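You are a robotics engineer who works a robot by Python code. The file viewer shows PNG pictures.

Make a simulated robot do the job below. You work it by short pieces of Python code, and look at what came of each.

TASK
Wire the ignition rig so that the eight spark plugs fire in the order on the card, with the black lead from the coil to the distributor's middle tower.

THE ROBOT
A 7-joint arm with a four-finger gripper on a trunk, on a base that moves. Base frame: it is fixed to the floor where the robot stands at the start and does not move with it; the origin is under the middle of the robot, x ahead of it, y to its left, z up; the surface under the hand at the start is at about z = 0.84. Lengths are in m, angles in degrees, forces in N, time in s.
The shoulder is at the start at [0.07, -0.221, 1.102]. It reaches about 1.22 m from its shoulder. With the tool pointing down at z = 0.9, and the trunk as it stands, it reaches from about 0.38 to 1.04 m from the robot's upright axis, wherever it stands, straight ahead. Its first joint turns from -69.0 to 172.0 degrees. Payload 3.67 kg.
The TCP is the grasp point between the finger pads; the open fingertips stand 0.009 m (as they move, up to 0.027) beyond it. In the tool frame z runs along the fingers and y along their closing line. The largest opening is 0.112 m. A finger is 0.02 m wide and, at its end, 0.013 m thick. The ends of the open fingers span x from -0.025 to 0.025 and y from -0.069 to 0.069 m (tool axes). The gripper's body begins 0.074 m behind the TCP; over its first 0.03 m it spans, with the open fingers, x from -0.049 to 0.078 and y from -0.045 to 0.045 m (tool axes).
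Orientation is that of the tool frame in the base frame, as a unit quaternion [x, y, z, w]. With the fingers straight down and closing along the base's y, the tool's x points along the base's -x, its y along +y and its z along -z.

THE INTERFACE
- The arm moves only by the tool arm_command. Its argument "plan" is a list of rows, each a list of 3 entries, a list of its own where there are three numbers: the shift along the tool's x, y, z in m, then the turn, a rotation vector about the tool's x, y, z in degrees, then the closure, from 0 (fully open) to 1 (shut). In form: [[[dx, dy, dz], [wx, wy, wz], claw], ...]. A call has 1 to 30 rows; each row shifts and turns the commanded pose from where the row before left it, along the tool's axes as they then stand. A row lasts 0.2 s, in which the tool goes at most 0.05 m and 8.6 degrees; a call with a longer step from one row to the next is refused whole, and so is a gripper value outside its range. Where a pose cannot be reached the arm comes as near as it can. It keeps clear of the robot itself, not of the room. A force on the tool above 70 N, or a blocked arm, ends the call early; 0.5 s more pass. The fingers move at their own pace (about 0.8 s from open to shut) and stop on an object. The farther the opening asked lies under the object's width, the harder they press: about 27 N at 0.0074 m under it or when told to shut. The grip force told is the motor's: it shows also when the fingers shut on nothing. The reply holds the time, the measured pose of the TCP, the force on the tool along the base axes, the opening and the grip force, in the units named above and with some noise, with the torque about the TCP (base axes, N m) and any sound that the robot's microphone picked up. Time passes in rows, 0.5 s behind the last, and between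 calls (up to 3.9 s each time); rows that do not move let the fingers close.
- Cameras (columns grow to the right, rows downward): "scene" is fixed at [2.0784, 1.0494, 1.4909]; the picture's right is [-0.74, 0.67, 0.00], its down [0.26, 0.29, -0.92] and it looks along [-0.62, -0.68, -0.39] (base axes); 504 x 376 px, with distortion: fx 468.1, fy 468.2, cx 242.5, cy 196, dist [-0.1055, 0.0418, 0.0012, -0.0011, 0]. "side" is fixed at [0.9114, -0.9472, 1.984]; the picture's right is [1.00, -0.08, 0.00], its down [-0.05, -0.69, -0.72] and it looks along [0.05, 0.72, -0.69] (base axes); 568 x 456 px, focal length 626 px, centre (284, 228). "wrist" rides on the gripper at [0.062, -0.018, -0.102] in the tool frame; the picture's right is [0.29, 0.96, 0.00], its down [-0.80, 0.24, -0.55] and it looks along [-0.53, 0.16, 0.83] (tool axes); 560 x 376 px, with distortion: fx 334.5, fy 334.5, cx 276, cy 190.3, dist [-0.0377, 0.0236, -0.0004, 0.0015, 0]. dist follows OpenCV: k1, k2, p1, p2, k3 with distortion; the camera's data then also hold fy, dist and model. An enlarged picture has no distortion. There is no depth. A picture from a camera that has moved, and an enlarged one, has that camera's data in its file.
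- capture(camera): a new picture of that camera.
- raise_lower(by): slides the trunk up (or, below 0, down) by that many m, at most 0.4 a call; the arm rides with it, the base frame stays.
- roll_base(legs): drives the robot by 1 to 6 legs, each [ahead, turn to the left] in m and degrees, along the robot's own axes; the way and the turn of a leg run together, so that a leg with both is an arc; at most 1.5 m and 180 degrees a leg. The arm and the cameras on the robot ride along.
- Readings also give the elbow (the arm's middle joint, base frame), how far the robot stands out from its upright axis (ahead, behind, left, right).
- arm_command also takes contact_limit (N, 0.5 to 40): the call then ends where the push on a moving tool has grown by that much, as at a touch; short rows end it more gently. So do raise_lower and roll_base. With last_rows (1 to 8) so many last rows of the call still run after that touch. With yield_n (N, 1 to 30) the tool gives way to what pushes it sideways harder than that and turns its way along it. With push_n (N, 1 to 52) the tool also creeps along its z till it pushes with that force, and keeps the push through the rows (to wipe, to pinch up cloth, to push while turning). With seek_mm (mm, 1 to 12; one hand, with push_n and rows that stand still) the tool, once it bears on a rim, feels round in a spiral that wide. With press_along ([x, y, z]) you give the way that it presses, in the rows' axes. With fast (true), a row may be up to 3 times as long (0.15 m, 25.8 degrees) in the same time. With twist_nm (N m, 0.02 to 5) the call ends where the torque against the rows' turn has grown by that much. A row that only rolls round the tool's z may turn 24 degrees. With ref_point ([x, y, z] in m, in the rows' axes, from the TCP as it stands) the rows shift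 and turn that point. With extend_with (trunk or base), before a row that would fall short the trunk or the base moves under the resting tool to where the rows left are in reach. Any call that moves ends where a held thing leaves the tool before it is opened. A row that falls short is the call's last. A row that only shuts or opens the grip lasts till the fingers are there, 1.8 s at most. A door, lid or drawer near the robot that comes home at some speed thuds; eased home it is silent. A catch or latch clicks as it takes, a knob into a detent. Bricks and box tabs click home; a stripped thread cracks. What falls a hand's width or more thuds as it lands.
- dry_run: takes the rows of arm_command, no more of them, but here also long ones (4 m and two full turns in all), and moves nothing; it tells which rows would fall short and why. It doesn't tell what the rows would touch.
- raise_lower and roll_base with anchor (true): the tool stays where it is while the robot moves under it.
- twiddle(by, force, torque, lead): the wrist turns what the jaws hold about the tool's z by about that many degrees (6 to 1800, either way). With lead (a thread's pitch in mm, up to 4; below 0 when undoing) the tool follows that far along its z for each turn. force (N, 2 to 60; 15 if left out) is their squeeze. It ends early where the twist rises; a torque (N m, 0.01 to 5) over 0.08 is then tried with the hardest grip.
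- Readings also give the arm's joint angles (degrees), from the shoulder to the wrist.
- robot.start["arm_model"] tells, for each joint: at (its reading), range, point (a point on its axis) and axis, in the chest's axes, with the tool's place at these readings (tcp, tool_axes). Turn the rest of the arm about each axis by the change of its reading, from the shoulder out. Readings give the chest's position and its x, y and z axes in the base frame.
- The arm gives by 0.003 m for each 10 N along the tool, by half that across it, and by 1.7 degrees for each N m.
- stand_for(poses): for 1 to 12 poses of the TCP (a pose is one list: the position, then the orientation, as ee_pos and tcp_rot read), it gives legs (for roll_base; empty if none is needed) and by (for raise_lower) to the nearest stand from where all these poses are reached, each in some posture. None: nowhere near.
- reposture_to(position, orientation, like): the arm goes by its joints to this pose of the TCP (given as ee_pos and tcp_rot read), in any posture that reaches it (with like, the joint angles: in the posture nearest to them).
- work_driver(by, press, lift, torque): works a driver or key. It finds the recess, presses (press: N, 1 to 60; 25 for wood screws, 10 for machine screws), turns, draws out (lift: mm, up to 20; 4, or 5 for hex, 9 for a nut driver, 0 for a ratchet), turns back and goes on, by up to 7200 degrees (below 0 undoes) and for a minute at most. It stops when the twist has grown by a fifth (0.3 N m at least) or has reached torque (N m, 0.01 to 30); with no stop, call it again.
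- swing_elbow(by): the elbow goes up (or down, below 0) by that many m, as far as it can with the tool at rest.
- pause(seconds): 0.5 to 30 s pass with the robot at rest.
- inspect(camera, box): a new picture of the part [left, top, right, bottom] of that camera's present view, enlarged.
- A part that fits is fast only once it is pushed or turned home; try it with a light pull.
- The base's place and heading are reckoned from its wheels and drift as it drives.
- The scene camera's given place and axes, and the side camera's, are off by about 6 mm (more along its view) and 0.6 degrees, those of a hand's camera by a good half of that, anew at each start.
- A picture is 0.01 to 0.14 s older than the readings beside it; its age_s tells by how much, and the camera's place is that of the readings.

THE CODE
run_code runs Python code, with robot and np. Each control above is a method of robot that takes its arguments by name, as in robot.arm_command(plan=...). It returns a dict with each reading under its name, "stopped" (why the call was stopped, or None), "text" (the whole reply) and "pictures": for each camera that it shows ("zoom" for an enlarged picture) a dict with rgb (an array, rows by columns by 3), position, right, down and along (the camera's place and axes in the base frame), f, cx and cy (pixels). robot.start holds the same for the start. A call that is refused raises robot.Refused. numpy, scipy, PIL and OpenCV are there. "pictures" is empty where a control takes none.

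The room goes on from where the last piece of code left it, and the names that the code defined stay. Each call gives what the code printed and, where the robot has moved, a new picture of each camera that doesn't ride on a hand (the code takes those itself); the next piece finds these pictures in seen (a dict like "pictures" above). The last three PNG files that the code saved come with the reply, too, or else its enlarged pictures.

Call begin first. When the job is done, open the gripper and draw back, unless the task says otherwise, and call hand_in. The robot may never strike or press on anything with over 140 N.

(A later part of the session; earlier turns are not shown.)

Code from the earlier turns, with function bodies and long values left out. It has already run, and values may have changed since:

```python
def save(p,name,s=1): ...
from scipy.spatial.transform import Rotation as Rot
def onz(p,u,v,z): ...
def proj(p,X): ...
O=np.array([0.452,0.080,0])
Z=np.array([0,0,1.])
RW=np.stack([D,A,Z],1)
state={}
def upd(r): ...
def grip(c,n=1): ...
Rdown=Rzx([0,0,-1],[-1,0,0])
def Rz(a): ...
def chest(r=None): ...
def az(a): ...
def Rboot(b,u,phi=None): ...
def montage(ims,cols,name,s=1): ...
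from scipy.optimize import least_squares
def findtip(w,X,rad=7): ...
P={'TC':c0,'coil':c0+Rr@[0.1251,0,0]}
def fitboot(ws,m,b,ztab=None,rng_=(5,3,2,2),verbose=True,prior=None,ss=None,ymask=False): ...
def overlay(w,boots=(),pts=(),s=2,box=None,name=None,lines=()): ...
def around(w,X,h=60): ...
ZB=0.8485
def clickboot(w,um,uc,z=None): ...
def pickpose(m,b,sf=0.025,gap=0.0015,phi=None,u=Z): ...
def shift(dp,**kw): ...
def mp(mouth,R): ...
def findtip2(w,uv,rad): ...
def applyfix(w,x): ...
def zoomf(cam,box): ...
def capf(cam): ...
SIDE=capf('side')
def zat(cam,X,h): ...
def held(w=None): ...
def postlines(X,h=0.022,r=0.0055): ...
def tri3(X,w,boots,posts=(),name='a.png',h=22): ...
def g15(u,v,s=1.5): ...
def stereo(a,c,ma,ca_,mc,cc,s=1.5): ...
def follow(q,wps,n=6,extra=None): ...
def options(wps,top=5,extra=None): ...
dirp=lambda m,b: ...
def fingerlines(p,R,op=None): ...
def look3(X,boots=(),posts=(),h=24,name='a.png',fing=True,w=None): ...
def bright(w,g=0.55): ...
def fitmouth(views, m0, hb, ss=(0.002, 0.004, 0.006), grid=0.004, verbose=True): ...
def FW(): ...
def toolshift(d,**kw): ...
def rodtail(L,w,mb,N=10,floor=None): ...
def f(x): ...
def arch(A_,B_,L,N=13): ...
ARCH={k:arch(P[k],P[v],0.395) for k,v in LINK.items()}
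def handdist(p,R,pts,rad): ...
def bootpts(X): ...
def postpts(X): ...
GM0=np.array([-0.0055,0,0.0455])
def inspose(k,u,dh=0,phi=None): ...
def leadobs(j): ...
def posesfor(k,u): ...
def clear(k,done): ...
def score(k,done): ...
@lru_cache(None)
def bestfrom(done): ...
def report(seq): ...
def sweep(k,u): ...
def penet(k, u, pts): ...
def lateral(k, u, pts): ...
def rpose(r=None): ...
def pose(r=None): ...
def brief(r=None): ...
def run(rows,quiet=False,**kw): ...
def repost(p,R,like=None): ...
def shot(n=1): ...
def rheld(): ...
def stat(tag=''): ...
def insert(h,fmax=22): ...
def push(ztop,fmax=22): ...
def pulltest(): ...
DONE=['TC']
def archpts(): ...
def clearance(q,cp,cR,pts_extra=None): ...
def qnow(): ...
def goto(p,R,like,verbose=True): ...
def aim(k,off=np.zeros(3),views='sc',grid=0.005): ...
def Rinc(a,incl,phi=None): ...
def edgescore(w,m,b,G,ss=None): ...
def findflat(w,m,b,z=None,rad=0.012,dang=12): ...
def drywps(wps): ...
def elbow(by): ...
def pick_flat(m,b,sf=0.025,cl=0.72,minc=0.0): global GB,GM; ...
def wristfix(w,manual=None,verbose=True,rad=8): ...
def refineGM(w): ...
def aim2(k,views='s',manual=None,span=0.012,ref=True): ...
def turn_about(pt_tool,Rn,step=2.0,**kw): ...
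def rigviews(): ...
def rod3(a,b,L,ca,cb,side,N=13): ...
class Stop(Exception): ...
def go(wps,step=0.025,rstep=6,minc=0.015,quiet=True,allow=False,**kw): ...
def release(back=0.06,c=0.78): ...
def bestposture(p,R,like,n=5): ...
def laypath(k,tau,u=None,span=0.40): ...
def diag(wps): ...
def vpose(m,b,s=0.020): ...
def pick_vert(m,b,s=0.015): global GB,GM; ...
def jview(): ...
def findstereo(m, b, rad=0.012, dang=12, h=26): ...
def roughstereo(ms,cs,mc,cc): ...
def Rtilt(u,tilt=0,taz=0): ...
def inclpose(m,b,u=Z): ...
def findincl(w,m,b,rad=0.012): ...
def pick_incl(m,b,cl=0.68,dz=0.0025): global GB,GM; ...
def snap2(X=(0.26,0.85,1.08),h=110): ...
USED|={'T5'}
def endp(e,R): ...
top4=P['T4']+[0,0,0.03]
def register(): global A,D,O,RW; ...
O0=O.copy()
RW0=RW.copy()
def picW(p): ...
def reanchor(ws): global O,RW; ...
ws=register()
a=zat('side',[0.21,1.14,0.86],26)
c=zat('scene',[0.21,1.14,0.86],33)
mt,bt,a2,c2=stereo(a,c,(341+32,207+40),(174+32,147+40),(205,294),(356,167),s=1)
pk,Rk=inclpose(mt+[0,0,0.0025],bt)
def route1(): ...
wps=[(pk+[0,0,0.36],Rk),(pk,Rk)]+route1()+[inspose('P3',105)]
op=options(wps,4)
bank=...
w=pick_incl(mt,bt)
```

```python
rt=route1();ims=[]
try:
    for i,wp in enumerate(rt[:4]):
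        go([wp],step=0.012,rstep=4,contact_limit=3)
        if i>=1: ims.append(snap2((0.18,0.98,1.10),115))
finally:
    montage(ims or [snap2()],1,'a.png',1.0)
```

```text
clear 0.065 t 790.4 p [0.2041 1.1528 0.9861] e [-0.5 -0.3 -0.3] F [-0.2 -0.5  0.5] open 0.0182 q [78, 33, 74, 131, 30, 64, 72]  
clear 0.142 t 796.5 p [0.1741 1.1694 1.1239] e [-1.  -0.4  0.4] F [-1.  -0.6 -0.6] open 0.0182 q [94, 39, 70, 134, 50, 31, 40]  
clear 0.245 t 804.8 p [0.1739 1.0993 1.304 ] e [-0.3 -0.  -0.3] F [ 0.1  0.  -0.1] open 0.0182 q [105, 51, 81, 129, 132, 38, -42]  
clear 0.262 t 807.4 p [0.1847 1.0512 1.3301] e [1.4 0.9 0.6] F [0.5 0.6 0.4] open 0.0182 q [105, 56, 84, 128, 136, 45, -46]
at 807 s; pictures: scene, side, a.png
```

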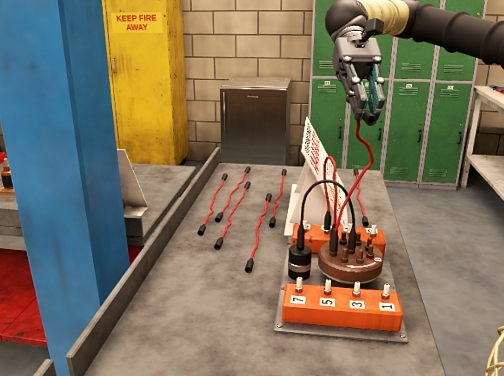

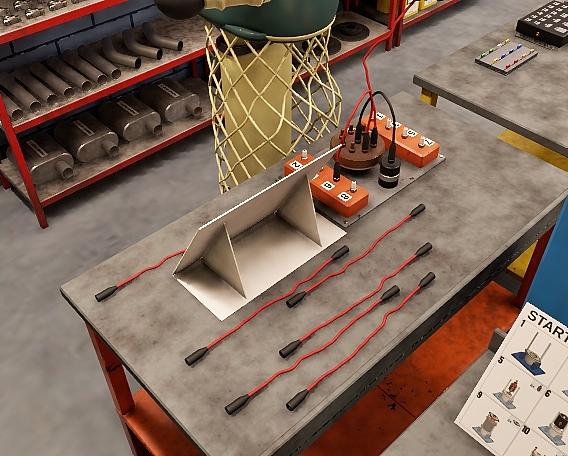

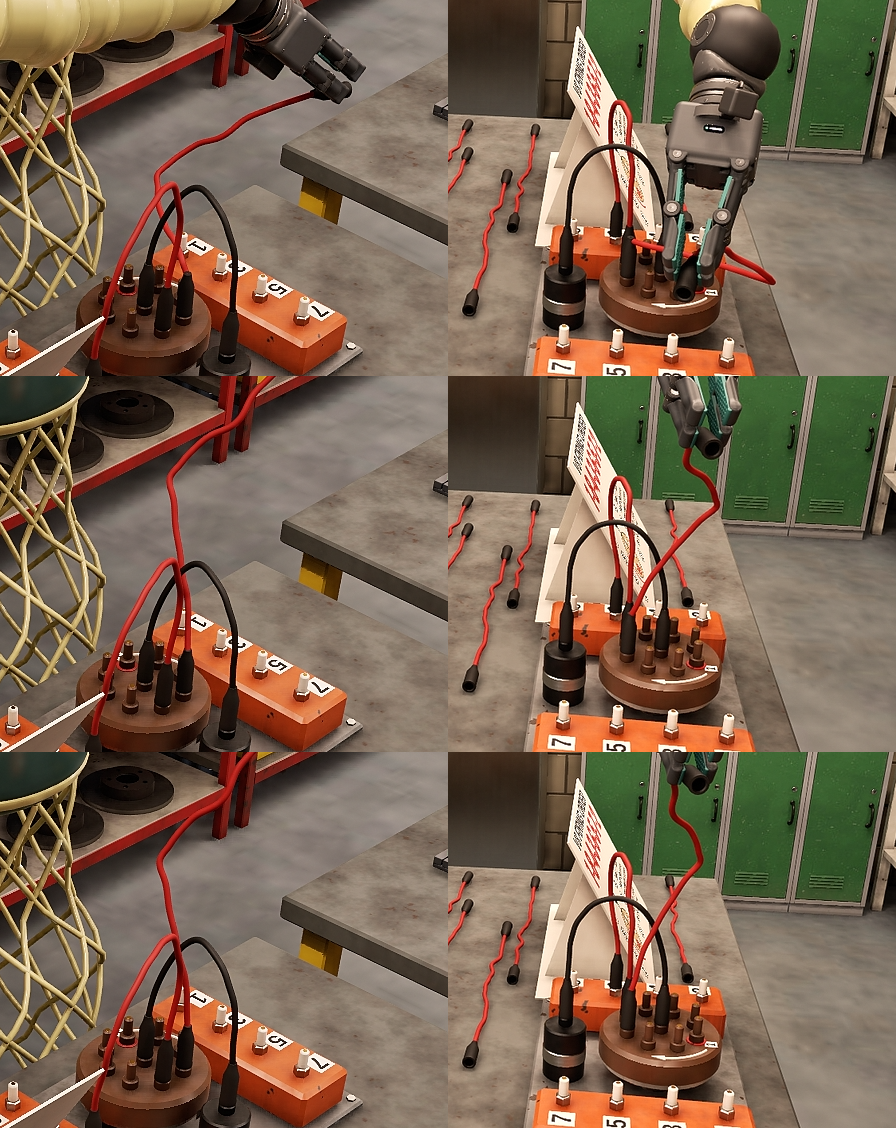

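```python
def binc(a,i): return az(a)*np.cos(np.radians(i))-Z*np.sin(np.radians(i))
wps=[endp(top4+az(90)*0.15+Z*0.29,Rboot(binc(100,25),az(55)+Z*0.5)),endp(top4+az(85)*0.15+Z*0.27,Rboot(binc(100,35),az(20)+0.2*Z))]
print(follow(qnow(),wps+[mp(P['P3']+[0,0.01,0.1],Rinc(30,90)),inspose('P3',30)]))
ims=[]
try:
    for wp in wps:
        go([wp],step=0.012,rstep=4,contact_limit=3);ims.append(snap2((0.19,0.96,1.12),100))
finally:
    montage(ims or [snap2()],1,'a.png',1.1)
```

```text
(np.float64(0.1456888006397556), np.float64(6.02499271706597), [array([110.,  42.,  73., 112., 148.,  64., -16.]), array([110.,  38.,  66., 105., 158.,  70.,   4.]), array([118.,  11.,  43., 111., 133.,  67.,  35.]), array([109.,   8.,  38., 106., 127.,  60.,  35.])])
clear 0.268 t 810.4 p [0.2247 1.0709 1.2895] e [ 0.2  0.9 -0.4] F [-0.4  0.2  0. ] open 0.0182 q [110, 42, 73, 112, 148, 65, -16]  
clear 0.229 t 813.1 p [0.2463 1.0647 1.2563] e [ 0.3 -0.2  0.6] F [-0.2  0.3 -1.2] open 0.0182 q [105, 39, 72, 105, 153, 72, 8]
at 813 s; pictures: scene, side, a.png
```

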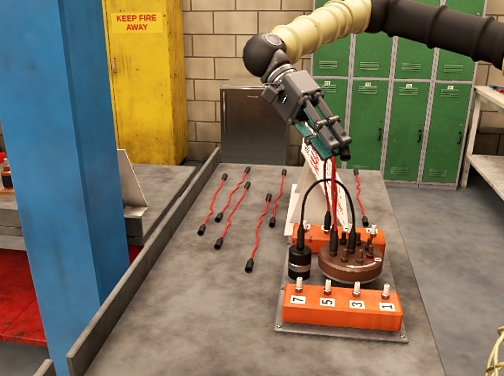

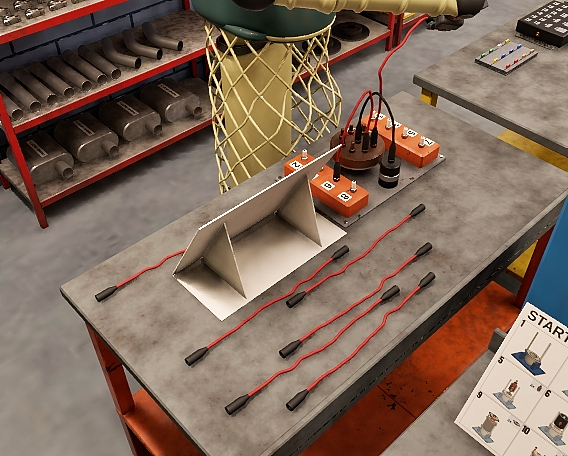

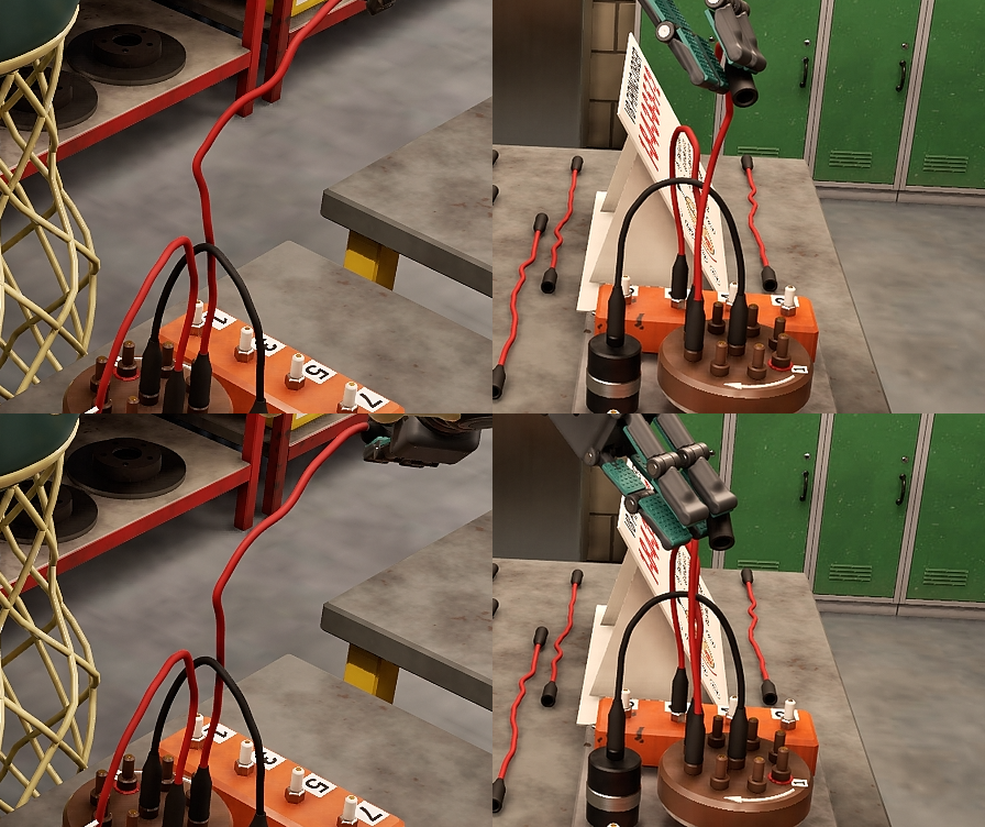

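```python
Ri=Rtilt(32)
go([mp([0.18,1.08,1.10],Rboot(binc(100,70),az(28))),mp(P['P3']+[0,0.005,0.05],Ri),mp(P['P3']+[0,0,0.012],Ri)],step=0.012,rstep=4,contact_limit=3)
d=aim2('P3',views='s');save(snap2((0.19,0.96,1.04),90),'b.png',1.1)
```

```text
clear 0.154 t 827.0 p [0.1844 1.038  0.9792] e [-0.5  0.1 -1.5] F [ 0.4 -0.7  0.6] open 0.0182 q [108, 13, 44, 108, 122, 68, 38]  
wrist fix mm [-0.7  2.  -1.4] {'P5': [-0.0, -0.0]}
in-hand shift along, side mm -1.0 -1.0 score 1.2
wrist-only mm [-1.3  2.9 11.3] | joint [-1.1  2.3 10.6] adj [ 0.5  0.5 -0.5] score 0.46
at 828 s; pictures: scene, side, a.png, b.png
```

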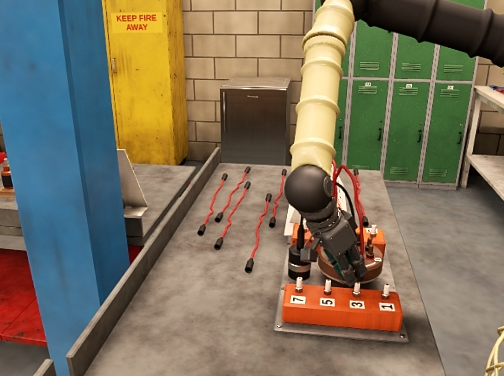

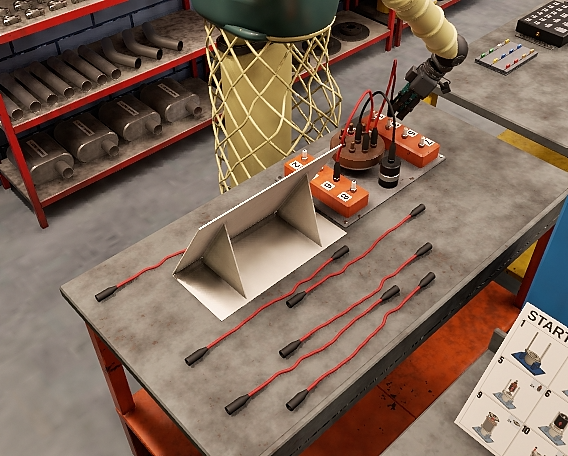

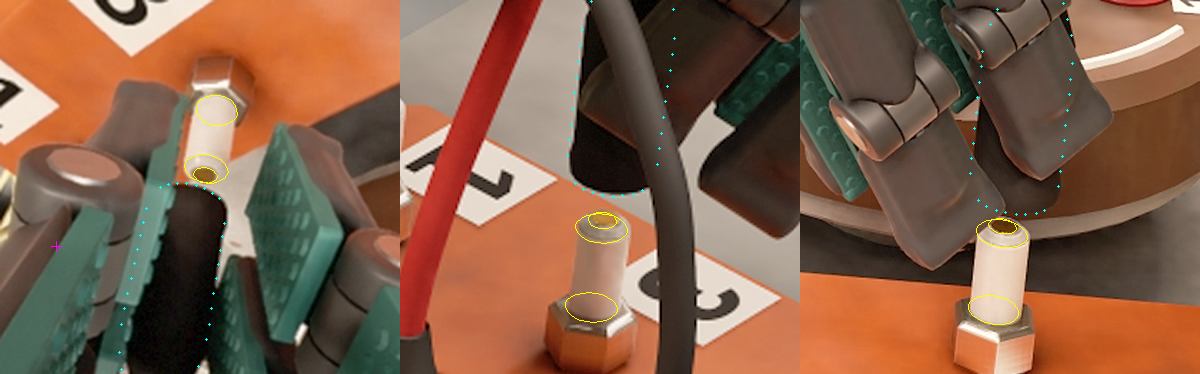

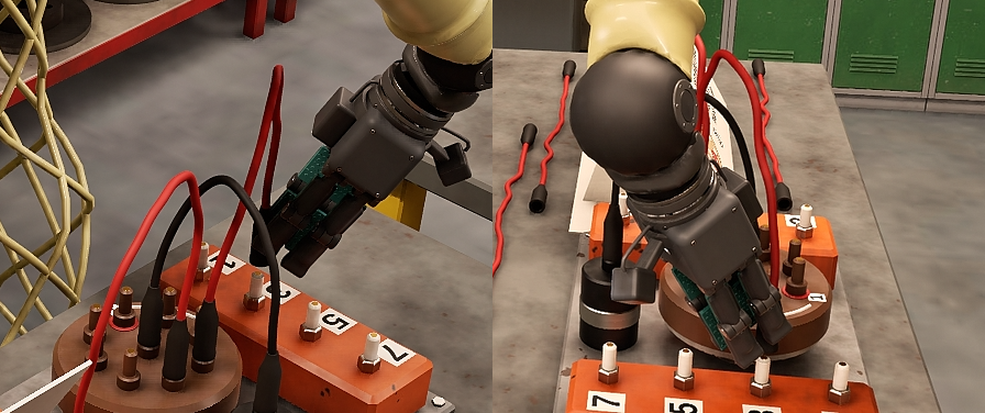

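```python
shift([0.0009,-0.0020,0],quiet=True)
ok=insert(d[2]+0.0005)
assert ok and pulltest()
release(0.07)
USED|={'P3'};DONE.append('T4')
p,R=pose()
go([(p+[0.04,0.02,0.08],Rinc(32,75)),(p+[0.08,0.03,0.27],Rinc(32,60))],step=0.01,contact_limit=2.5)
a,c=rigviews()
```

```text
entry mouth [0.1625 1.0211 0.9308] F [ 0.3 -0.5 -0.7] open 0.0182  
heard snap
6:-0,-0,-0 7:-0,1,0 7:0,0,2 9:2,1,3 11:1,-1,2 13:-1,0,3 14:1,-0,3 15:2,0,6 17:2,-0,9 17:1,-2,12 21:0,-1,10 21:-0,-1,9 SNAP
pull [(-0.0, 3.5), (-0.1, -2.7), (0.0, -3.0)]
open mouth [0.1615 1.022  0.9131] F [0.3 0.7 0. ] open 0.0246  
back mouth [0.1906 1.0398 0.9737] F [ 0.1  0.3 -0.1] open 0.0246  
clear 0.349 t 858.0 p [0.293  1.0864 1.2797] e [-1.5  1.7  0.5] F [ 0.2 -0.2  0. ] open 0.0246 q [130, 22, 58, 110, 122, 67, 37]
at 858 s; pictures: scene, side, a.png, b.png
```

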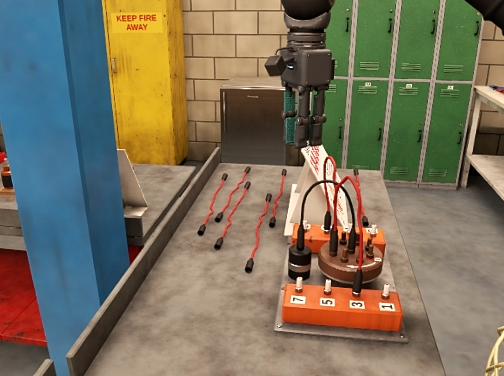

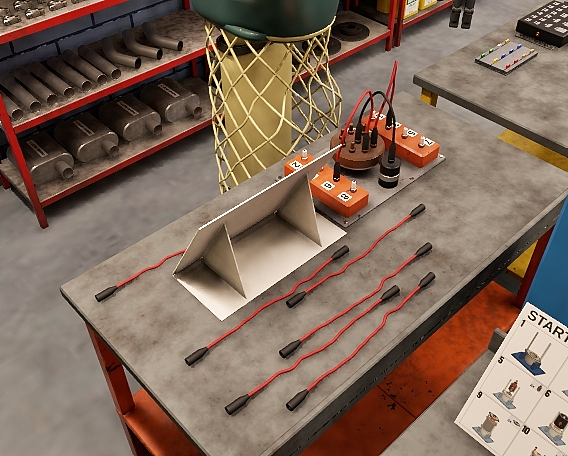

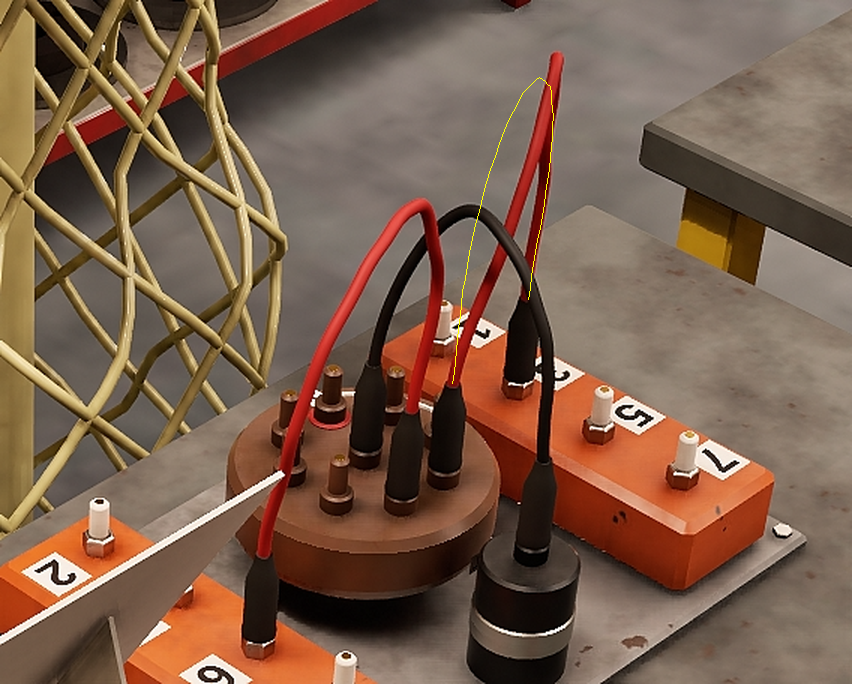

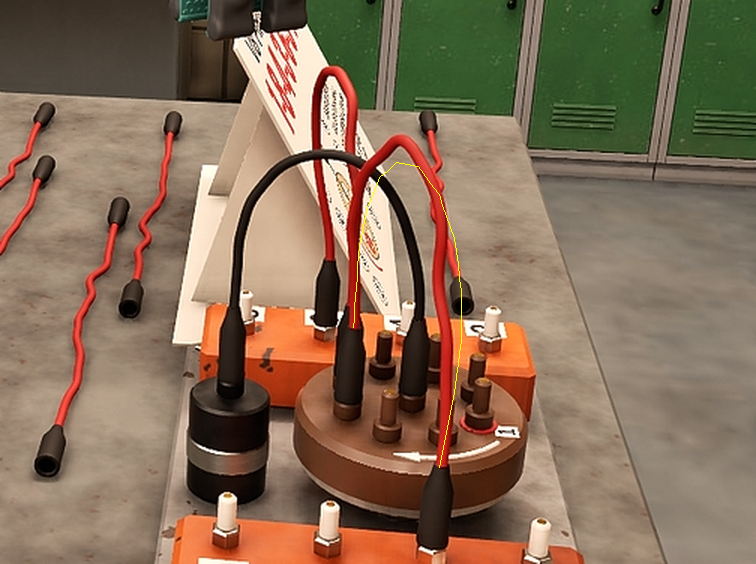

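```python
ARCH['T4']=ARCH['T4']+np.outer(np.sin(np.linspace(0,np.pi,len(ARCH['T4'])))**2,[0.0,0.005,0.018])
ARCH['TC']=ARCH['TC']+np.outer(np.sin(np.linspace(0,np.pi,len(ARCH['TC']))),[0.0,0.018,0.004])
GM=GM0.copy();GB=np.array([0.5,0,0.866])
def sidefind(uv,a0):
    m=onz(SIDE,*uv,0.846);a=zat('side',m-az(a0)*0.027,24);m,b=findflat(a,m,az(a0),0.846,rad=0.016);m[2]=ZB;return m,b
SP={}
for n,uv in dict(r6=(424,206),r5=(430,244),r4=(433,275),r3=(398,288),r2=(346,248)).items(): SP[n]=sidefind(uv,90)
def lay2(k,tau,u,span=0.37):
    T=az(tau);E=P[k]*[1,1,0]+T*span;u0=tau+180
    f=lambda s:Rtilt(u0+(u-u0)*s)
    return [mp(E-0.19*T+Z*1.2,f(0)),mp(E-0.19*T+Z*1.10,f(0)),mp(E-0.23*T+Z*1.06,f(0.5)),mp(E-0.3*T+Z*1.01,f(0.9)),mp(P[k]+Z*0.035,f(1))]
m,b=SP['r6'];pk,Rk=pickpose(m,b)
def liftpath(pk,Rk): return [(pk+[0.02,-0.03,0.15],Rk),(pk+[0.04,-0.12,0.3],Rk),(pk+[0.05,-0.15,0.46],Rk)]
wps=[(pk+[0,0,0.36],Rk),(pk,Rk)]+liftpath(pk,Rk)+[mp([0.50,0.95,1.29],Rinc(110,55)),mp([0.45,1.08,1.27],Rtilt(160))]+lay2('P5',14,105)+[inspose('P5',105)]
op=options(wps,4);bp=bestposture(pk,Rk,[100,20,0,80,65,-42,40],3)
save(np.zeros((4,4,3),np.uint8),'a.png')
```

```text
flat boot [0.4235 0.8651 0.846 ] az 90.8 score 0.34
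flat boot [0.5281 0.7555 0.846 ] az 88.9 score 0.33
flat boot [0.5954 0.6768 0.846 ] az 92.3 score 0.32
flat boot [0.5619 0.5801 0.846 ] az 87.9 score 0.29
flat boot [0.3862 0.594  0.846 ] az 90.3 score 0.30
-0.001 3 [134.  21.  -2.  93.  47. -69.  45.] -> [122. -20.  24. 114. 109.  42.  -7.]
-0.017 3 [132.  35.  14.  93.  27. -60.  58.] -> [122. -20.  24. 114. 109.  42.  -7.]
-0.039 13 [ 91.  60.  86.  93. 148.  62. -76.] -> [ 90.  17.  62. 114.  75.  95.  -6.]
-0.041 12 [ 85.  60.  94.  93. 143.  64. -73.] -> [ 84.  19.  68. 114.  71. 100.  -7.]
0.016 [ 98.  11.  -9.  75.  69. -74.  22.]
0.013 [ 99.  13.  -6.  75.  66. -72.  23.]
0.01 [ 99.  15.  -4.  75.  63. -70.  23.]
at 858 s; pictures: none, as the robot has not moved
```

```python
def stage(m,b,dest=(0.48,1.10),like=None):
    pk,Rk=vpose(m,b);md=np.array([*dest,ZB]);pd,Rd=vpose(md,az(90))
    wps=[(pk+[0.03,0.03,0.40],Rk),(pk+[0,0,0.06],Rk),(pk,Rk),(pk+[0.01,0.05,0.04],Rk),(pd+[0,-0.1,0.04],Rd),(pd,Rd)]
    op=options(wps,2);o=op[0];assert o[0]>0.02
    if abs(state['claw']-0.70)>0.01: grip(0.70)
    goto(*wps[0],o[2]);go([wps[1]])
    w=shot();m,b=findflat(w,m,b,ZB,rad=0.014);pick_vert(m,b)
    go([(pose()[0]+[0.01,0.05,0.04],pose()[1]),mp(md+[0,-0.1,0.04],Rd),mp(md+[0,0,0.008],Rd)],step=0.015)
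    r=shift([0,0,-0.015],step=0.002,contact_limit=2.5,quiet=True);shift([0,0,0.001],quiet=True)
    grip(0.72,2);go([(pose()[0]+[0,0,0.04],pose()[1])],step=0.01,contact_limit=3)
    w=shot();mb=findflat(w,md,az(90),ZB,rad=0.014)
    go([(pose()[0]+[-0.02,0,0.3],pose()[1])],step=0.03);return mb
m,b=stage(*SP['r6'])
```

```text
0.087 28 [131.  28.  40.  92. 128.  66. -53.] -> [ 98.   5.  38.  73. 120.  45. -39.]
0.079 32 [126.  33.  48.  92. 121.  72. -49.] -> [ 94.   9.  46.  73. 111.  50. -36.]
joint path clearance 0.156 zmin 1.268 q [131.  28.  40.  92. 128.  66. -53.]
t 861.5 p [0.4527 0.8751 1.2672] e [-1.1  0.1 -0.3] F [ 0.5 -0.5  0.2] open 0.0334 q [132, 28, 38, 92, 130, 65, -54]  
clear 0.112 t 864.8 p [0.4256 0.8457 0.928 ] e [1.4 0.5 0.4] F [0.4 0.3 0. ] open 0.0334 q [111, 25, 29, 93, 115, 40, -46]  
flat boot [0.4178 0.8636 0.8485] az 88.8 score 0.43
clear 0.092 t 867.3 p [0.4163 0.8489 0.8876] e [-0.9  0.3  0.1] F [-0.6  0.6 -0.3] open 0.0334 q [108, 23, 28, 92, 114, 37, -42]  
flat boot [0.4185 0.8637 0.8485] az 89.1 score 0.41
t 870.2 p [0.419  0.8483 0.868 ] e [ 0.7 -0.5  0. ] F [-0.7 -0.2  0.4] open 0.0334 q [106, 23, 28, 91, 114, 36, -42]  stopped in row 6: the force on the tool changed by as much as was asked; the commanded pose now lies on the row's line, as far along as the tool got
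tip z 0.841
open 0.0182
clear 0.146 t 878.1 p [0.4787 1.0851 0.876 ] e [-1.   0.   0.4] F [ 0.1 -1.1  0. ] open 0.0182 q [99, 4, 38, 74, 121, 45, -39]  
t 879.7 p [0.4793 1.084  0.8679] e [-0.4 -1.1  0. ] F [-0.7  0.3 -0.2] open 0.0182 q [98, 4, 38, 73, 121, 45, -39]  stopped in row 5: the force on the tool changed by as much as was asked; the commanded pose now lies on the row's line, as far along as the tool got
clear 0.164 t 883.3 p [0.4799 1.0845 0.9106] e [ 0.1 -0.4  1.4] F [0.3 0.2 0.2] open 0.0318 q [102, 5, 39, 76, 121, 47, -39]  
flat boot [0.4801 1.0995 0.8485] az 88.2 score 0.42
clear 0.333 t 886.6 p [0.4584 1.0852 1.2091] e [-1.1  0.2 -0.1] F [ 1.1  0.4 -0.3] open 0.0318 q [123, 12, 47, 86, 130, 63, -40]
at 887 s; pictures: scene, side
```

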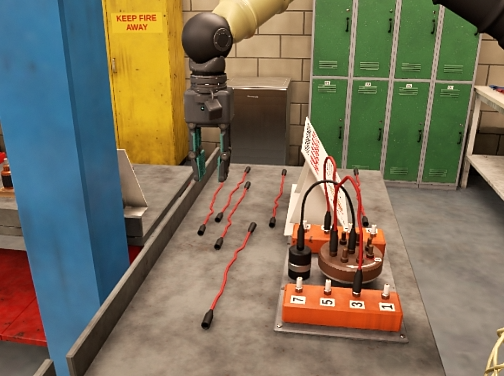

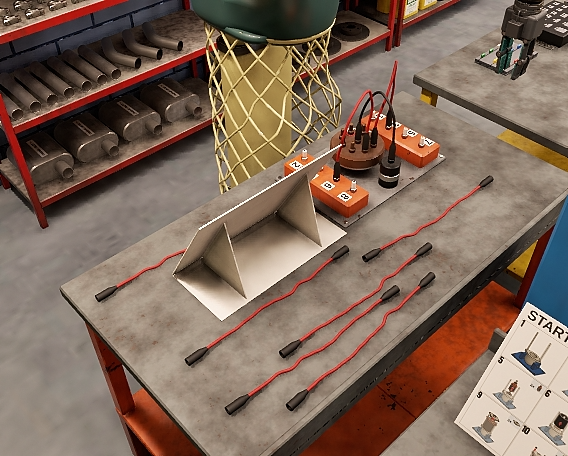

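```python
GM=GM0.copy();GB=np.array([0.5,0,0.866])
pk,Rk=pickpose(m,b)
def liftpath(pk,Rk): return [(pk+[0.0,-0.05,0.15],Rk),(pk+[0.0,-0.14,0.3],Rk),(pk+[0.0,-0.17,0.46],Rk)]
def r5path(): return [mp([0.48,1.0,1.29],Rinc(110,55)),mp([0.43,1.08,1.27],Rtilt(160))]+lay2('P5',14,105)
wps=[(pk+[0,0,0.36],Rk),(pk,Rk)]+liftpath(pk,Rk)+r5path()+[inspose('P5',105)]
op=options(wps,3)
def do_flat(m,b,o,wps):
    goto(*wps[0],o[2]);pk,Rk=wps[1]
    go([(pk+[0,0,0.18],Rk),(pk+[0,0,0.06],Rk)]);assert drywps(wps[1:])
    w=shot();m,b=findflat(w,m,b,ZB,rad=0.014);w=pick_flat(m,b,0.025,minc=0.01);assert w is not None
assert op[0][0]>0.02
do_flat(m,b,op[0],wps)
```

```text
0.081 3 [130.   8.  13.  90.  58. -56.  52.] -> [123. -20.  24. 114. 109.  42.  -8.]
0.07 3 [128.  17.  23.  90.  46. -48.  59.] -> [123. -20.  24. 114. 109.  42.  -8.]
0.061 3 [125.  21.  29.  90.  36. -45.  65.] -> [123. -20.  24. 114. 109.  42.  -8.]
joint path clearance 0.236 zmin 1.199 q [130.   8.  13.  90.  58. -56.  52.]
t 890.7 p [0.4802 1.0648 1.2359] e [1.2 1.2 0.3] F [-0.2  1.   0.6] open 0.0318 q [130, 8, 12, 90, 59, -56, 52]  
clear 0.106 t 894.2 p [0.4796 1.0625 0.9359] e [ 0.5 -0.9  0.2] F [-0.6 -0.3  0.2] open 0.0318 q [103, 9, 15, 78, 62, -51, 35]  
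dry: 21 every row is in reach
flat boot [0.48   1.1002 0.8485] az 87.8 score 0.44
clear 0.088 t 896.7 p [0.479  1.0654 0.8945] e [ 0.3  0.8 -0.9] F [-0.9  0.  -0.5] open 0.0318 q [99, 8, 16, 75, 62, -51, 34]  
flat boot [0.4795 1.0994 0.8485] az 87.5 score 0.43
clear 0.083 t 898.0 p [0.4772 1.0633 0.8849] e [-0.6 -0.2  0.2] F [ 0.2 -0.7 -0.2] open 0.0318 q [98, 8, 16, 74, 62, -50, 34]  
flat boot [0.4794 1.0993 0.8485] az 87.8 score 0.42
t 900.7 p [0.4781 1.0649 0.8757] e [0.1 1.4 0. ] F [-0.6 -0.1  2.1] open 0.0318 q [97, 8, 16, 74, 62, -50, 33]  stopped in row 6: the force on the tool changed by as much as was asked; the commanded pose now lies on the row's line, as far along as the tool got
flat boot [0.4795 1.0999 0.8496] az 88.2 score 0.43
corner z 0.8416 F 1.1 in tool [-0.0053  0.0001  0.0452]
GM [-0.0053  0.      0.0452] open 0.0188
at 905 s; pictures: scene, side, a.png
```

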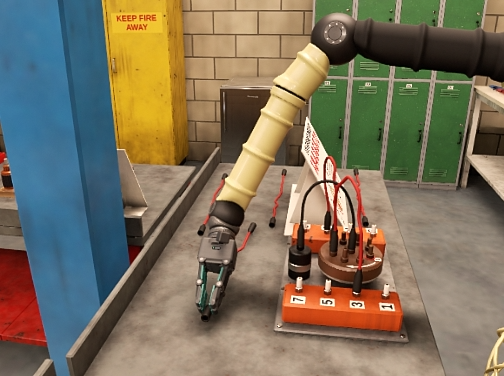

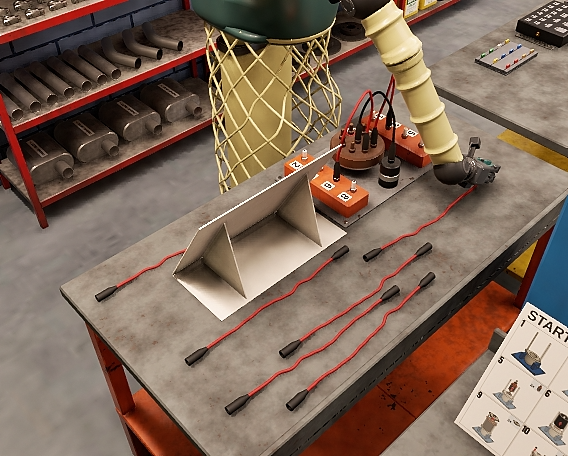

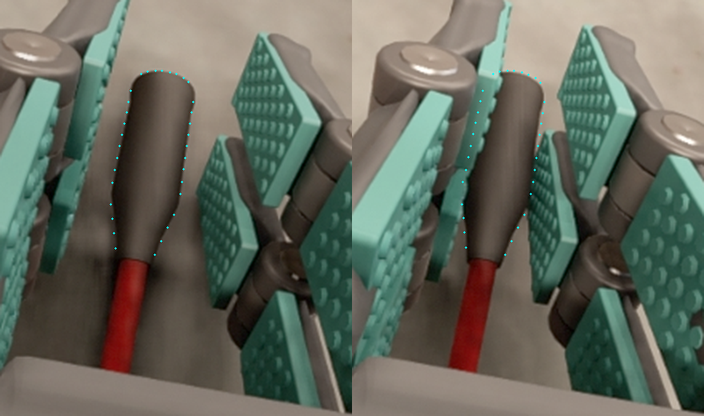

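```python
def handclear(wps):
    ob=np.vstack([ARCH[k] for k in DONE]+[bootpts(P[k])[0] for k in USED]);p,R=pose();out=[]
    for p1,R1 in wps:
        rv=Rot.from_matrix(R.T@R1).as_rotvec();out.append(round(1000*min(handdist(p+s*(p1-p),R@Rot.from_rotvec(s*rv).as_matrix(),ob,0.004) for s in np.linspace(0,1,15))));p,R=p1,R1
    print('hand to arches mm',out);return out
lp=liftpath(pk,Rk);rp=r5path();hc=handclear(lp+rp);assert min(hc)>5
go(lp,step=0.02);go(rp[:3],step=0.012,rstep=3)
upd(robot.pause(seconds=6))
go(rp[3:]+[mp(P['P5']+[0,0,0.012],Rtilt(105))],step=0.012,rstep=3,contact_limit=3.5)
d=aim2('P5',views='s')
```

```text
hand to arches mm [132, 136, 177, 277, 236, 139, 75, 61, 75, 11]
clear 0.31 t 911.3 p [0.4787 0.8939 1.3345] e [-0.2  0.2 -0.9] F [ 0.5 -0.5  0.1] open 0.0188 q [138, 16, 3, 87, 49, -70, 57]  
clear 0.243 t 924.6 p [0.3738 1.0581 1.237 ] e [ 0.1 -1.3  0.4] F [-0.7  0.1  0. ] open 0.0179 q [152, -6, 19, 117, -57, -7, 58]  
clear 0.095 t 949.2 p [0.2177 1.0495 0.9812] e [-0.5  0.5 -0.4] F [-1.2 -0.8 -0.3] open 0.0179 q [124, -14, 29, 116, -73, -47, 172]  
no tips
in-hand shift along, side mm -0.6 -0.6 score 0.54
wrist-only mm [-0.7 -0.  12.5] | joint [ 0.8  2.2 10.1] adj [ 0.  2. -3.] score 0.27
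at 950 s; pictures: scene, side, a.png
```

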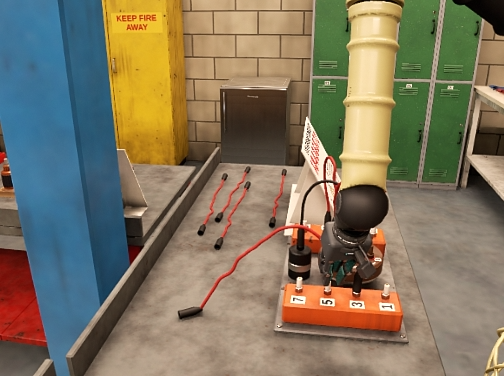

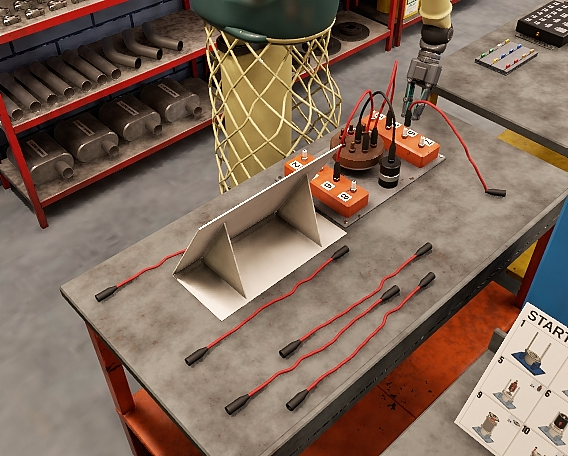

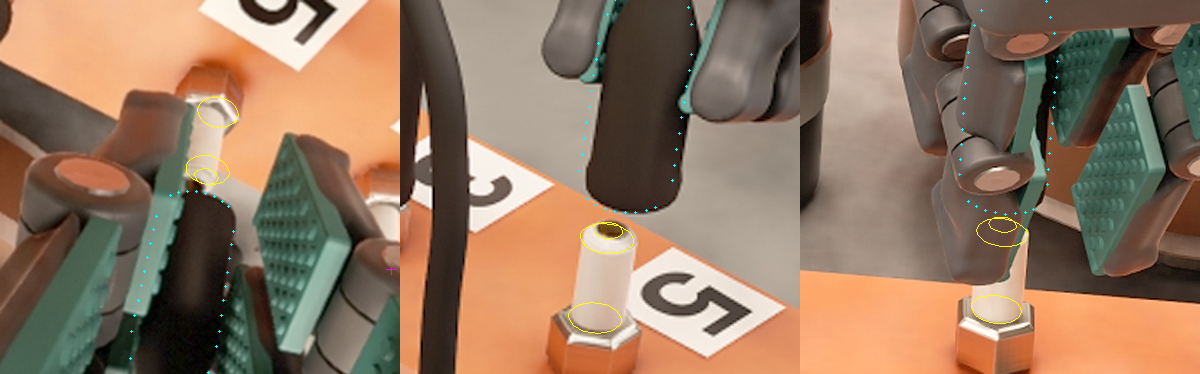

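```python
shift(-0.003*az(15)-0.002*az(105)+[0,0,0.004],quiet=True)
d=aim2('P5',views='s')
w=state['aim'][0];overlay(bright(w,0.8),pts=[P['P5']],box=around(w,P['P5'],40),s=8,name='b.png');print(around(w,P['P5'],40))
```

```text
wrist fix mm [ 2.1  0.4 -2.7] {'T1': [0.0, -0.0]}
in-hand shift along, side mm -0.4 -1.0 score 0.59
wrist-only mm [-1.4 -2.4 13.6] | joint [-1.5  0.7 14.6] adj [-3.  1. -1.] score 0.51
[np.float64(242.7185032893653), np.float64(70.18750301262018), np.float64(322.7185032893653), np.float64(150.1875030126202)]
at 951 s; pictures: scene, side, a.png, b.png
```

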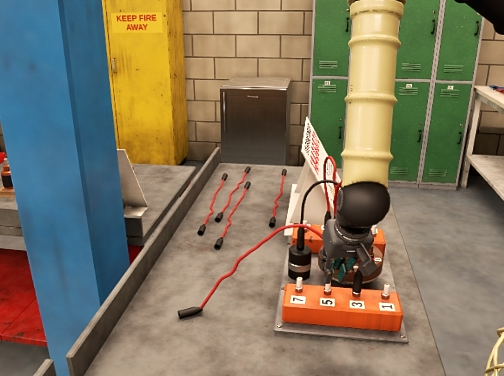

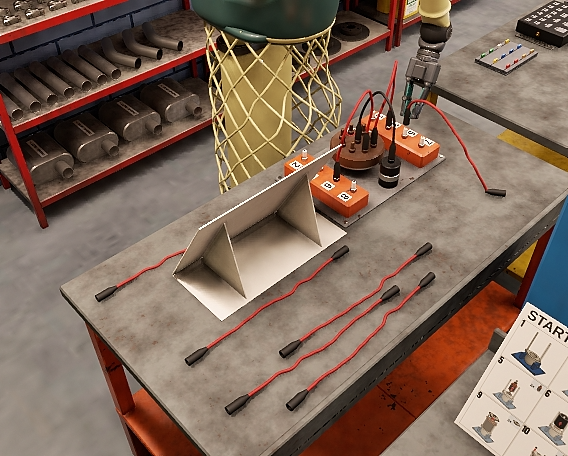

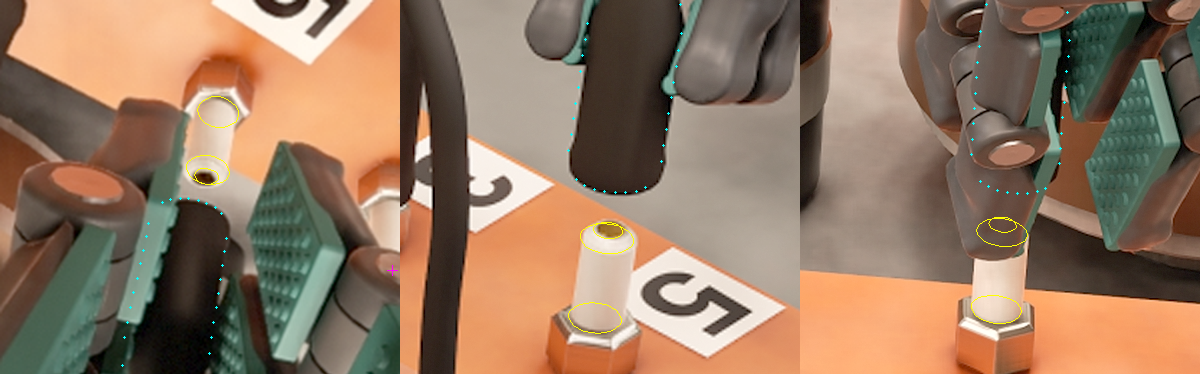

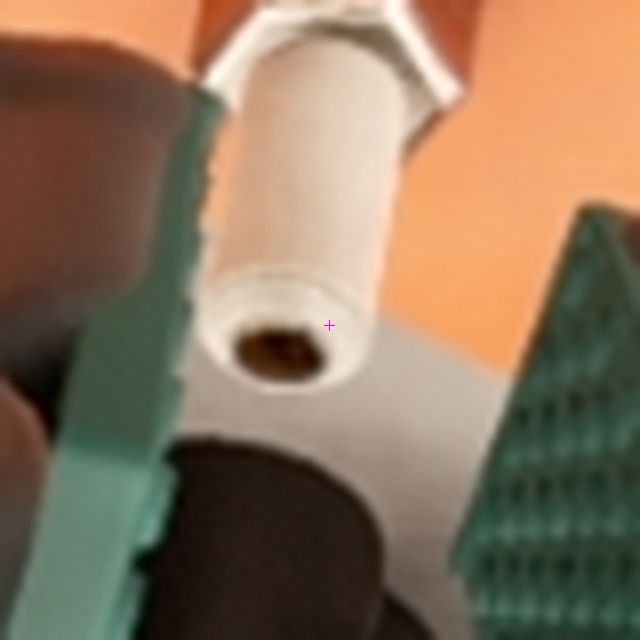

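```python
d=aim2('P5',views='s',manual={'P5':np.array([242+281.5/8-.5,70+354.5/8-.5])})
shift([-d[0],-d[1],0],quiet=True)
ok=insert(d[2])
assert ok and pulltest()
release(0.06)
USED|={'P5'}
p,R=pose()
go([(p+[0.01,0.04,0.08],Rinc(115,80)),(p+[0.06,0.06,0.26],Rinc(125,60))],step=0.012,contact_limit=2.5)
```

```text
wrist fix mm [ 1.9  2.5 -1.7] {'P5': [0.0, -0.0]}
in-hand shift along, side mm -0.4 -1.0 score 0.6
wrist-only mm [-1.6 -0.4 14.6] | joint [-1.3  0.4 14.5] adj [-0.5  0.5 -0.5] score 0.51
entry mouth [0.2239 1.0199 0.9306] F [-0.7 -0.9  0.3] open 0.0179  
heard snap
7:-1,2,-0 7:0,2,0 8:-1,3,2 9:-1,3,5 12:-1,3,3 14:-0,3,2 16:-1,3,4 17:-0,2,7 18:-0,3,9 18:-0,5,11 20:-0,6,11 22:-0,5,10 SNAP
pull [(-0.0, 4.1), (0.0, -2.9)]
open mouth [0.2239 1.0199 0.9128] F [ 0.8 -0.5 -0.4] open 0.0243  
back mouth [0.2165 1.0481 0.9638] F [-0.2  0.7 -0.5] open 0.0243  
clear 0.325 t 981.0 p [0.2684 1.132  1.2611] e [-0.6 -2.2 -0. ] F [ 0.  -0.4  0. ] open 0.0243 q [134, 14, 53, 110, -52, -60, 124]
at 981 s; pictures: scene, side, a.png
```

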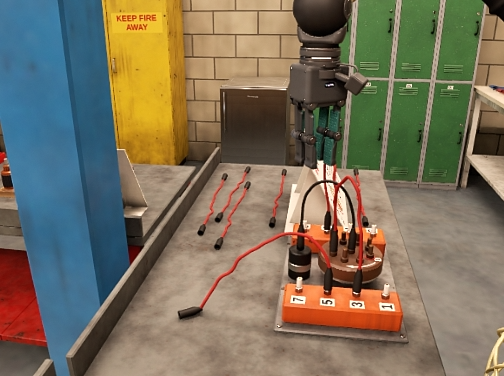

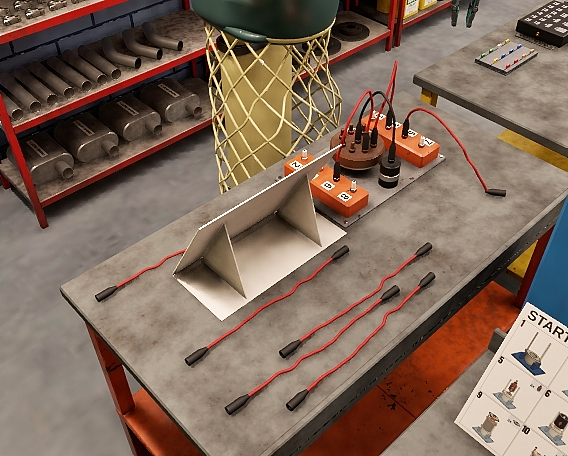

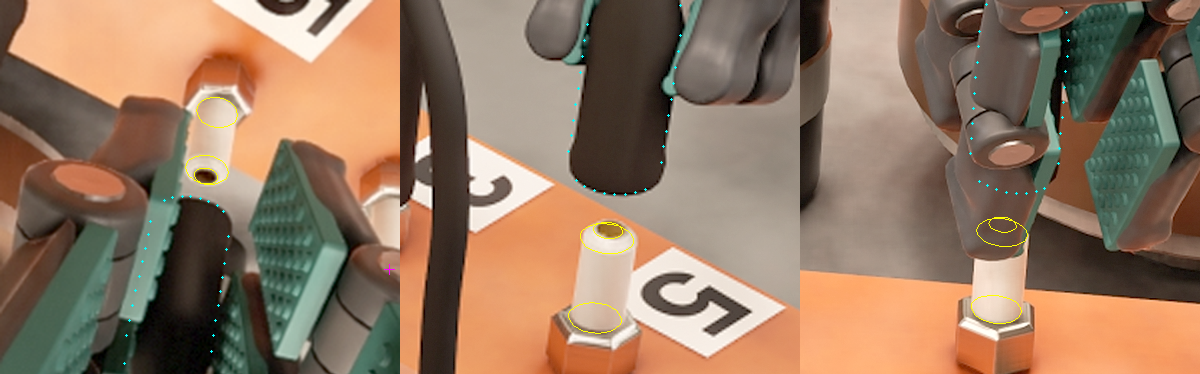

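```python
def flatrough(uvm,uvc):
    m=onz(SIDE,*uvm,0.846);k=onz(SIDE,*uvc,0.846);a0=np.degrees(np.arctan2(*(m-k)[1::-1]));a=zat('side',(m+k)/2,24)
    m,b=findflat(a,m,az(a0),0.846,rad=0.012,dang=18);m[2]=ZB;state['fr']=overlay(a,[(m-[0,0,0.0025],b)],s=0.6);return m,b
def locktail(k,m,b,span=0.375,ua=None):
    base=P[k]*[1,1,0];dv=(m-P[k])*[1,1,0];ua=np.degrees(np.arctan2(dv[1],dv[0])) if ua is None else ua;T=az(ua)
    pk,Rk=vpose(m,b);G_=Rk.T@(m-pk)
    mq=lambda X,R:(X-R@G_,R)
    hi=base+T*0.295+Z*1.13;dn=base+T*span+Z*0.8495
    seq=[mq(base+T*0.33+Z*0.97,Rinc(ua,0,90)),mq(hi,Rinc(ua,5,90)),mq(hi,Rinc(ua,28,90)),mq(hi,Rinc(ua,5,90)),mq(base+T*0.35+Z*0.95,Rinc(ua,0,90)),mq(dn+Z*0.012,Rinc(ua,0,90))]
    wps=[(pk+[-0.03,0,0.38],Rk),(pk+[0,0,0.06],Rk),(pk,Rk)]+seq
    op=options(wps,2);o=op[0];assert o[0]>0.02
    if abs(state['claw']-0.68)>0.01: grip(0.68)
    goto(*wps[0],o[2]);go([wps[1]]);assert drywps(wps[2:])
    w=shot();m,b=findflat(w,m,b,ZB,rad=0.014);pick_vert(m,b)
    go(seq,step=0.012,rstep=3,contact_limit=4)
    r=shift([0,0,-0.018],step=0.002,contact_limit=2.5,quiet=True);shift([0,0,0.001],quiet=True)
    mg=held()[0];grip(0.74,2);upd(robot.pause(seconds=1.5))
    go([(pose()[0]+[0,0,0.05],pose()[1])],step=0.01,contact_limit=3);go([(pose()[0]+[0,0,0.08],pose()[1])]);upd(robot.pause(seconds=1.5))
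    X=mg-T*0.02+Z*0.01;a=zat('side',X,34);c=zat('scene',X,45);state['ac']=(a,c);montage([a['rgb'][40:416,32:536],c],2,'a.png');return mg,T
m,b=flatrough((505,193),(486,191))
mg,T=locktail('P5',m,b)
```

```text
flat boot [0.5524 1.0753 0.846 ] az 34.6 score 0.31
0.133 19 [120.  14.  53.  78. 126.  71.  12.] -> [ 92.   2.  43.  53. 124.  56.  29.]
0.099 14 [112.  18.  65.  78. 115.  79.  17.] -> [ 87.   6.  56.  53. 110.  62.  32.]
joint path clearance 0.158 zmin 1.247 q [120.  14.  53.  78. 126.  71.  12.]
t 987.2 p [0.5063 1.0642 1.2472] e [ 0.4  0.3 -0.3] F [-0.8  0.6  0.4] open 0.0353 q [120, 14, 53, 78, 126, 72, 12]  
clear 0.169 t 990.4 p [0.5353 1.0646 0.9278] e [-0.5  0.5  0.2] F [-0.3 -0.   0.2] open 0.0353 q [97, 8, 47, 67, 117, 56, 12]  
dry: 9 every row is in reach
flat boot [0.5444 1.0712 0.8485] az 35.5 score 0.40
clear 0.146 t 992.9 p [0.5313 1.0619 0.8883] e [-0.7 -0.5  0.6] F [ 0.2 -0.1 -0.5] open 0.0353 q [95, 8, 45, 66, 118, 53, 10]  
flat boot [0.5453 1.0718 0.8485] az 35.2 score 0.43
t 995.7 p [0.5323 1.0637 0.8669] e [-0.8  0.5  0. ] F [-0.6  0.6  0.9] open 0.0353 q [93, 7, 45, 64, 117, 53, 10]  stopped in row 5: the force on the tool changed by as much as was asked; the commanded pose now lies on the row's line, as far along as the tool got
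tip z 0.8399
open 0.0183
clear 0.143 t 1025.5 p [0.5755 1.0784 0.8799] e [-0.3 -0.5 -0.5] F [0.3 0.4 0.1] open 0.018 q [91, 2, 45, 52, 122, 57, 30]  
t 1027.7 p [0.5749 1.0784 0.8683] e [-0.9 -0.5  0. ] F [-0.2 -0.2  1. ] open 0.018 q [90, 2, 45, 51, 122, 56, 29]  stopped in row 8: the force on the tool changed by as much as was asked; the commanded pose now lies on the row's line, as far along as the tool got
clear 0.168 t 1032.8 p [0.5753 1.0777 0.9205] e [-0.4 -1.   1. ] F [0.6 0.6 0.4] open 0.0285 q [94, 4, 46, 55, 122, 58, 31]  
clear 0.215 t 1034.0 p [0.5759 1.078  0.9983] e [ 0.1 -0.5 -1. ] F [ 0.5  1.  -0.2] open 0.0285 q [100, 5, 47, 60, 123, 62, 32]
at 1035 s; pictures: scene, side, a.png
```

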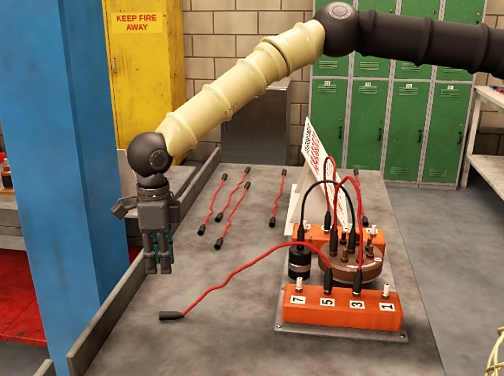

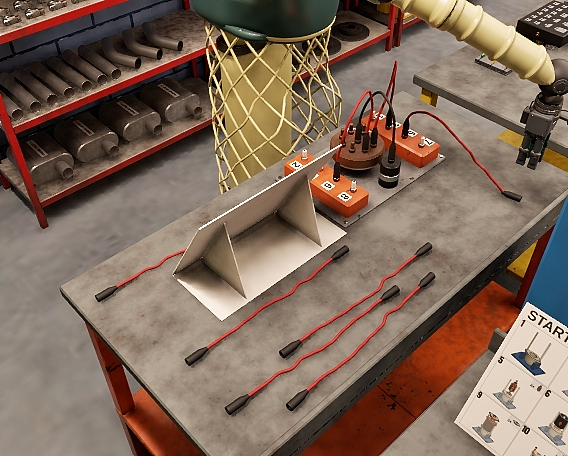

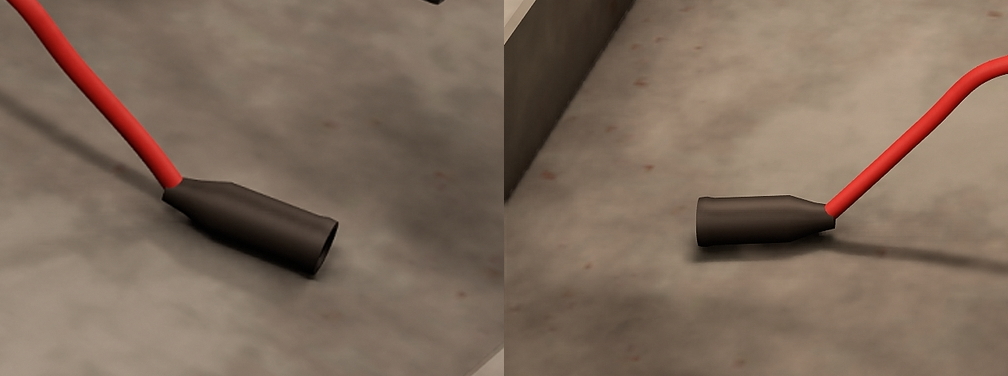

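```python
import inspect as _I
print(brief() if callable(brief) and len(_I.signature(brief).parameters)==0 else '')
```

```text
at 1035 s; pictures: none, as the robot has not moved
```

```python
print(mg,T)
X=np.array([0.55,1.07,0.86])
a=zat('side',X,60);c=zat('scene',X,70)
montage([bright(a,0.7)['rgb'][40:416,34:534],bright(c,0.7)['rgb'][:,2:502]],2,'a.png',1.3)
save(snap2((0.36,0.95,1.0),170),'b.png')
```

```text
[0.5905 1.0812 0.8503] [0.9874 0.1585 0.    ]
at 1035 s; pictures: a.png, b.png
```

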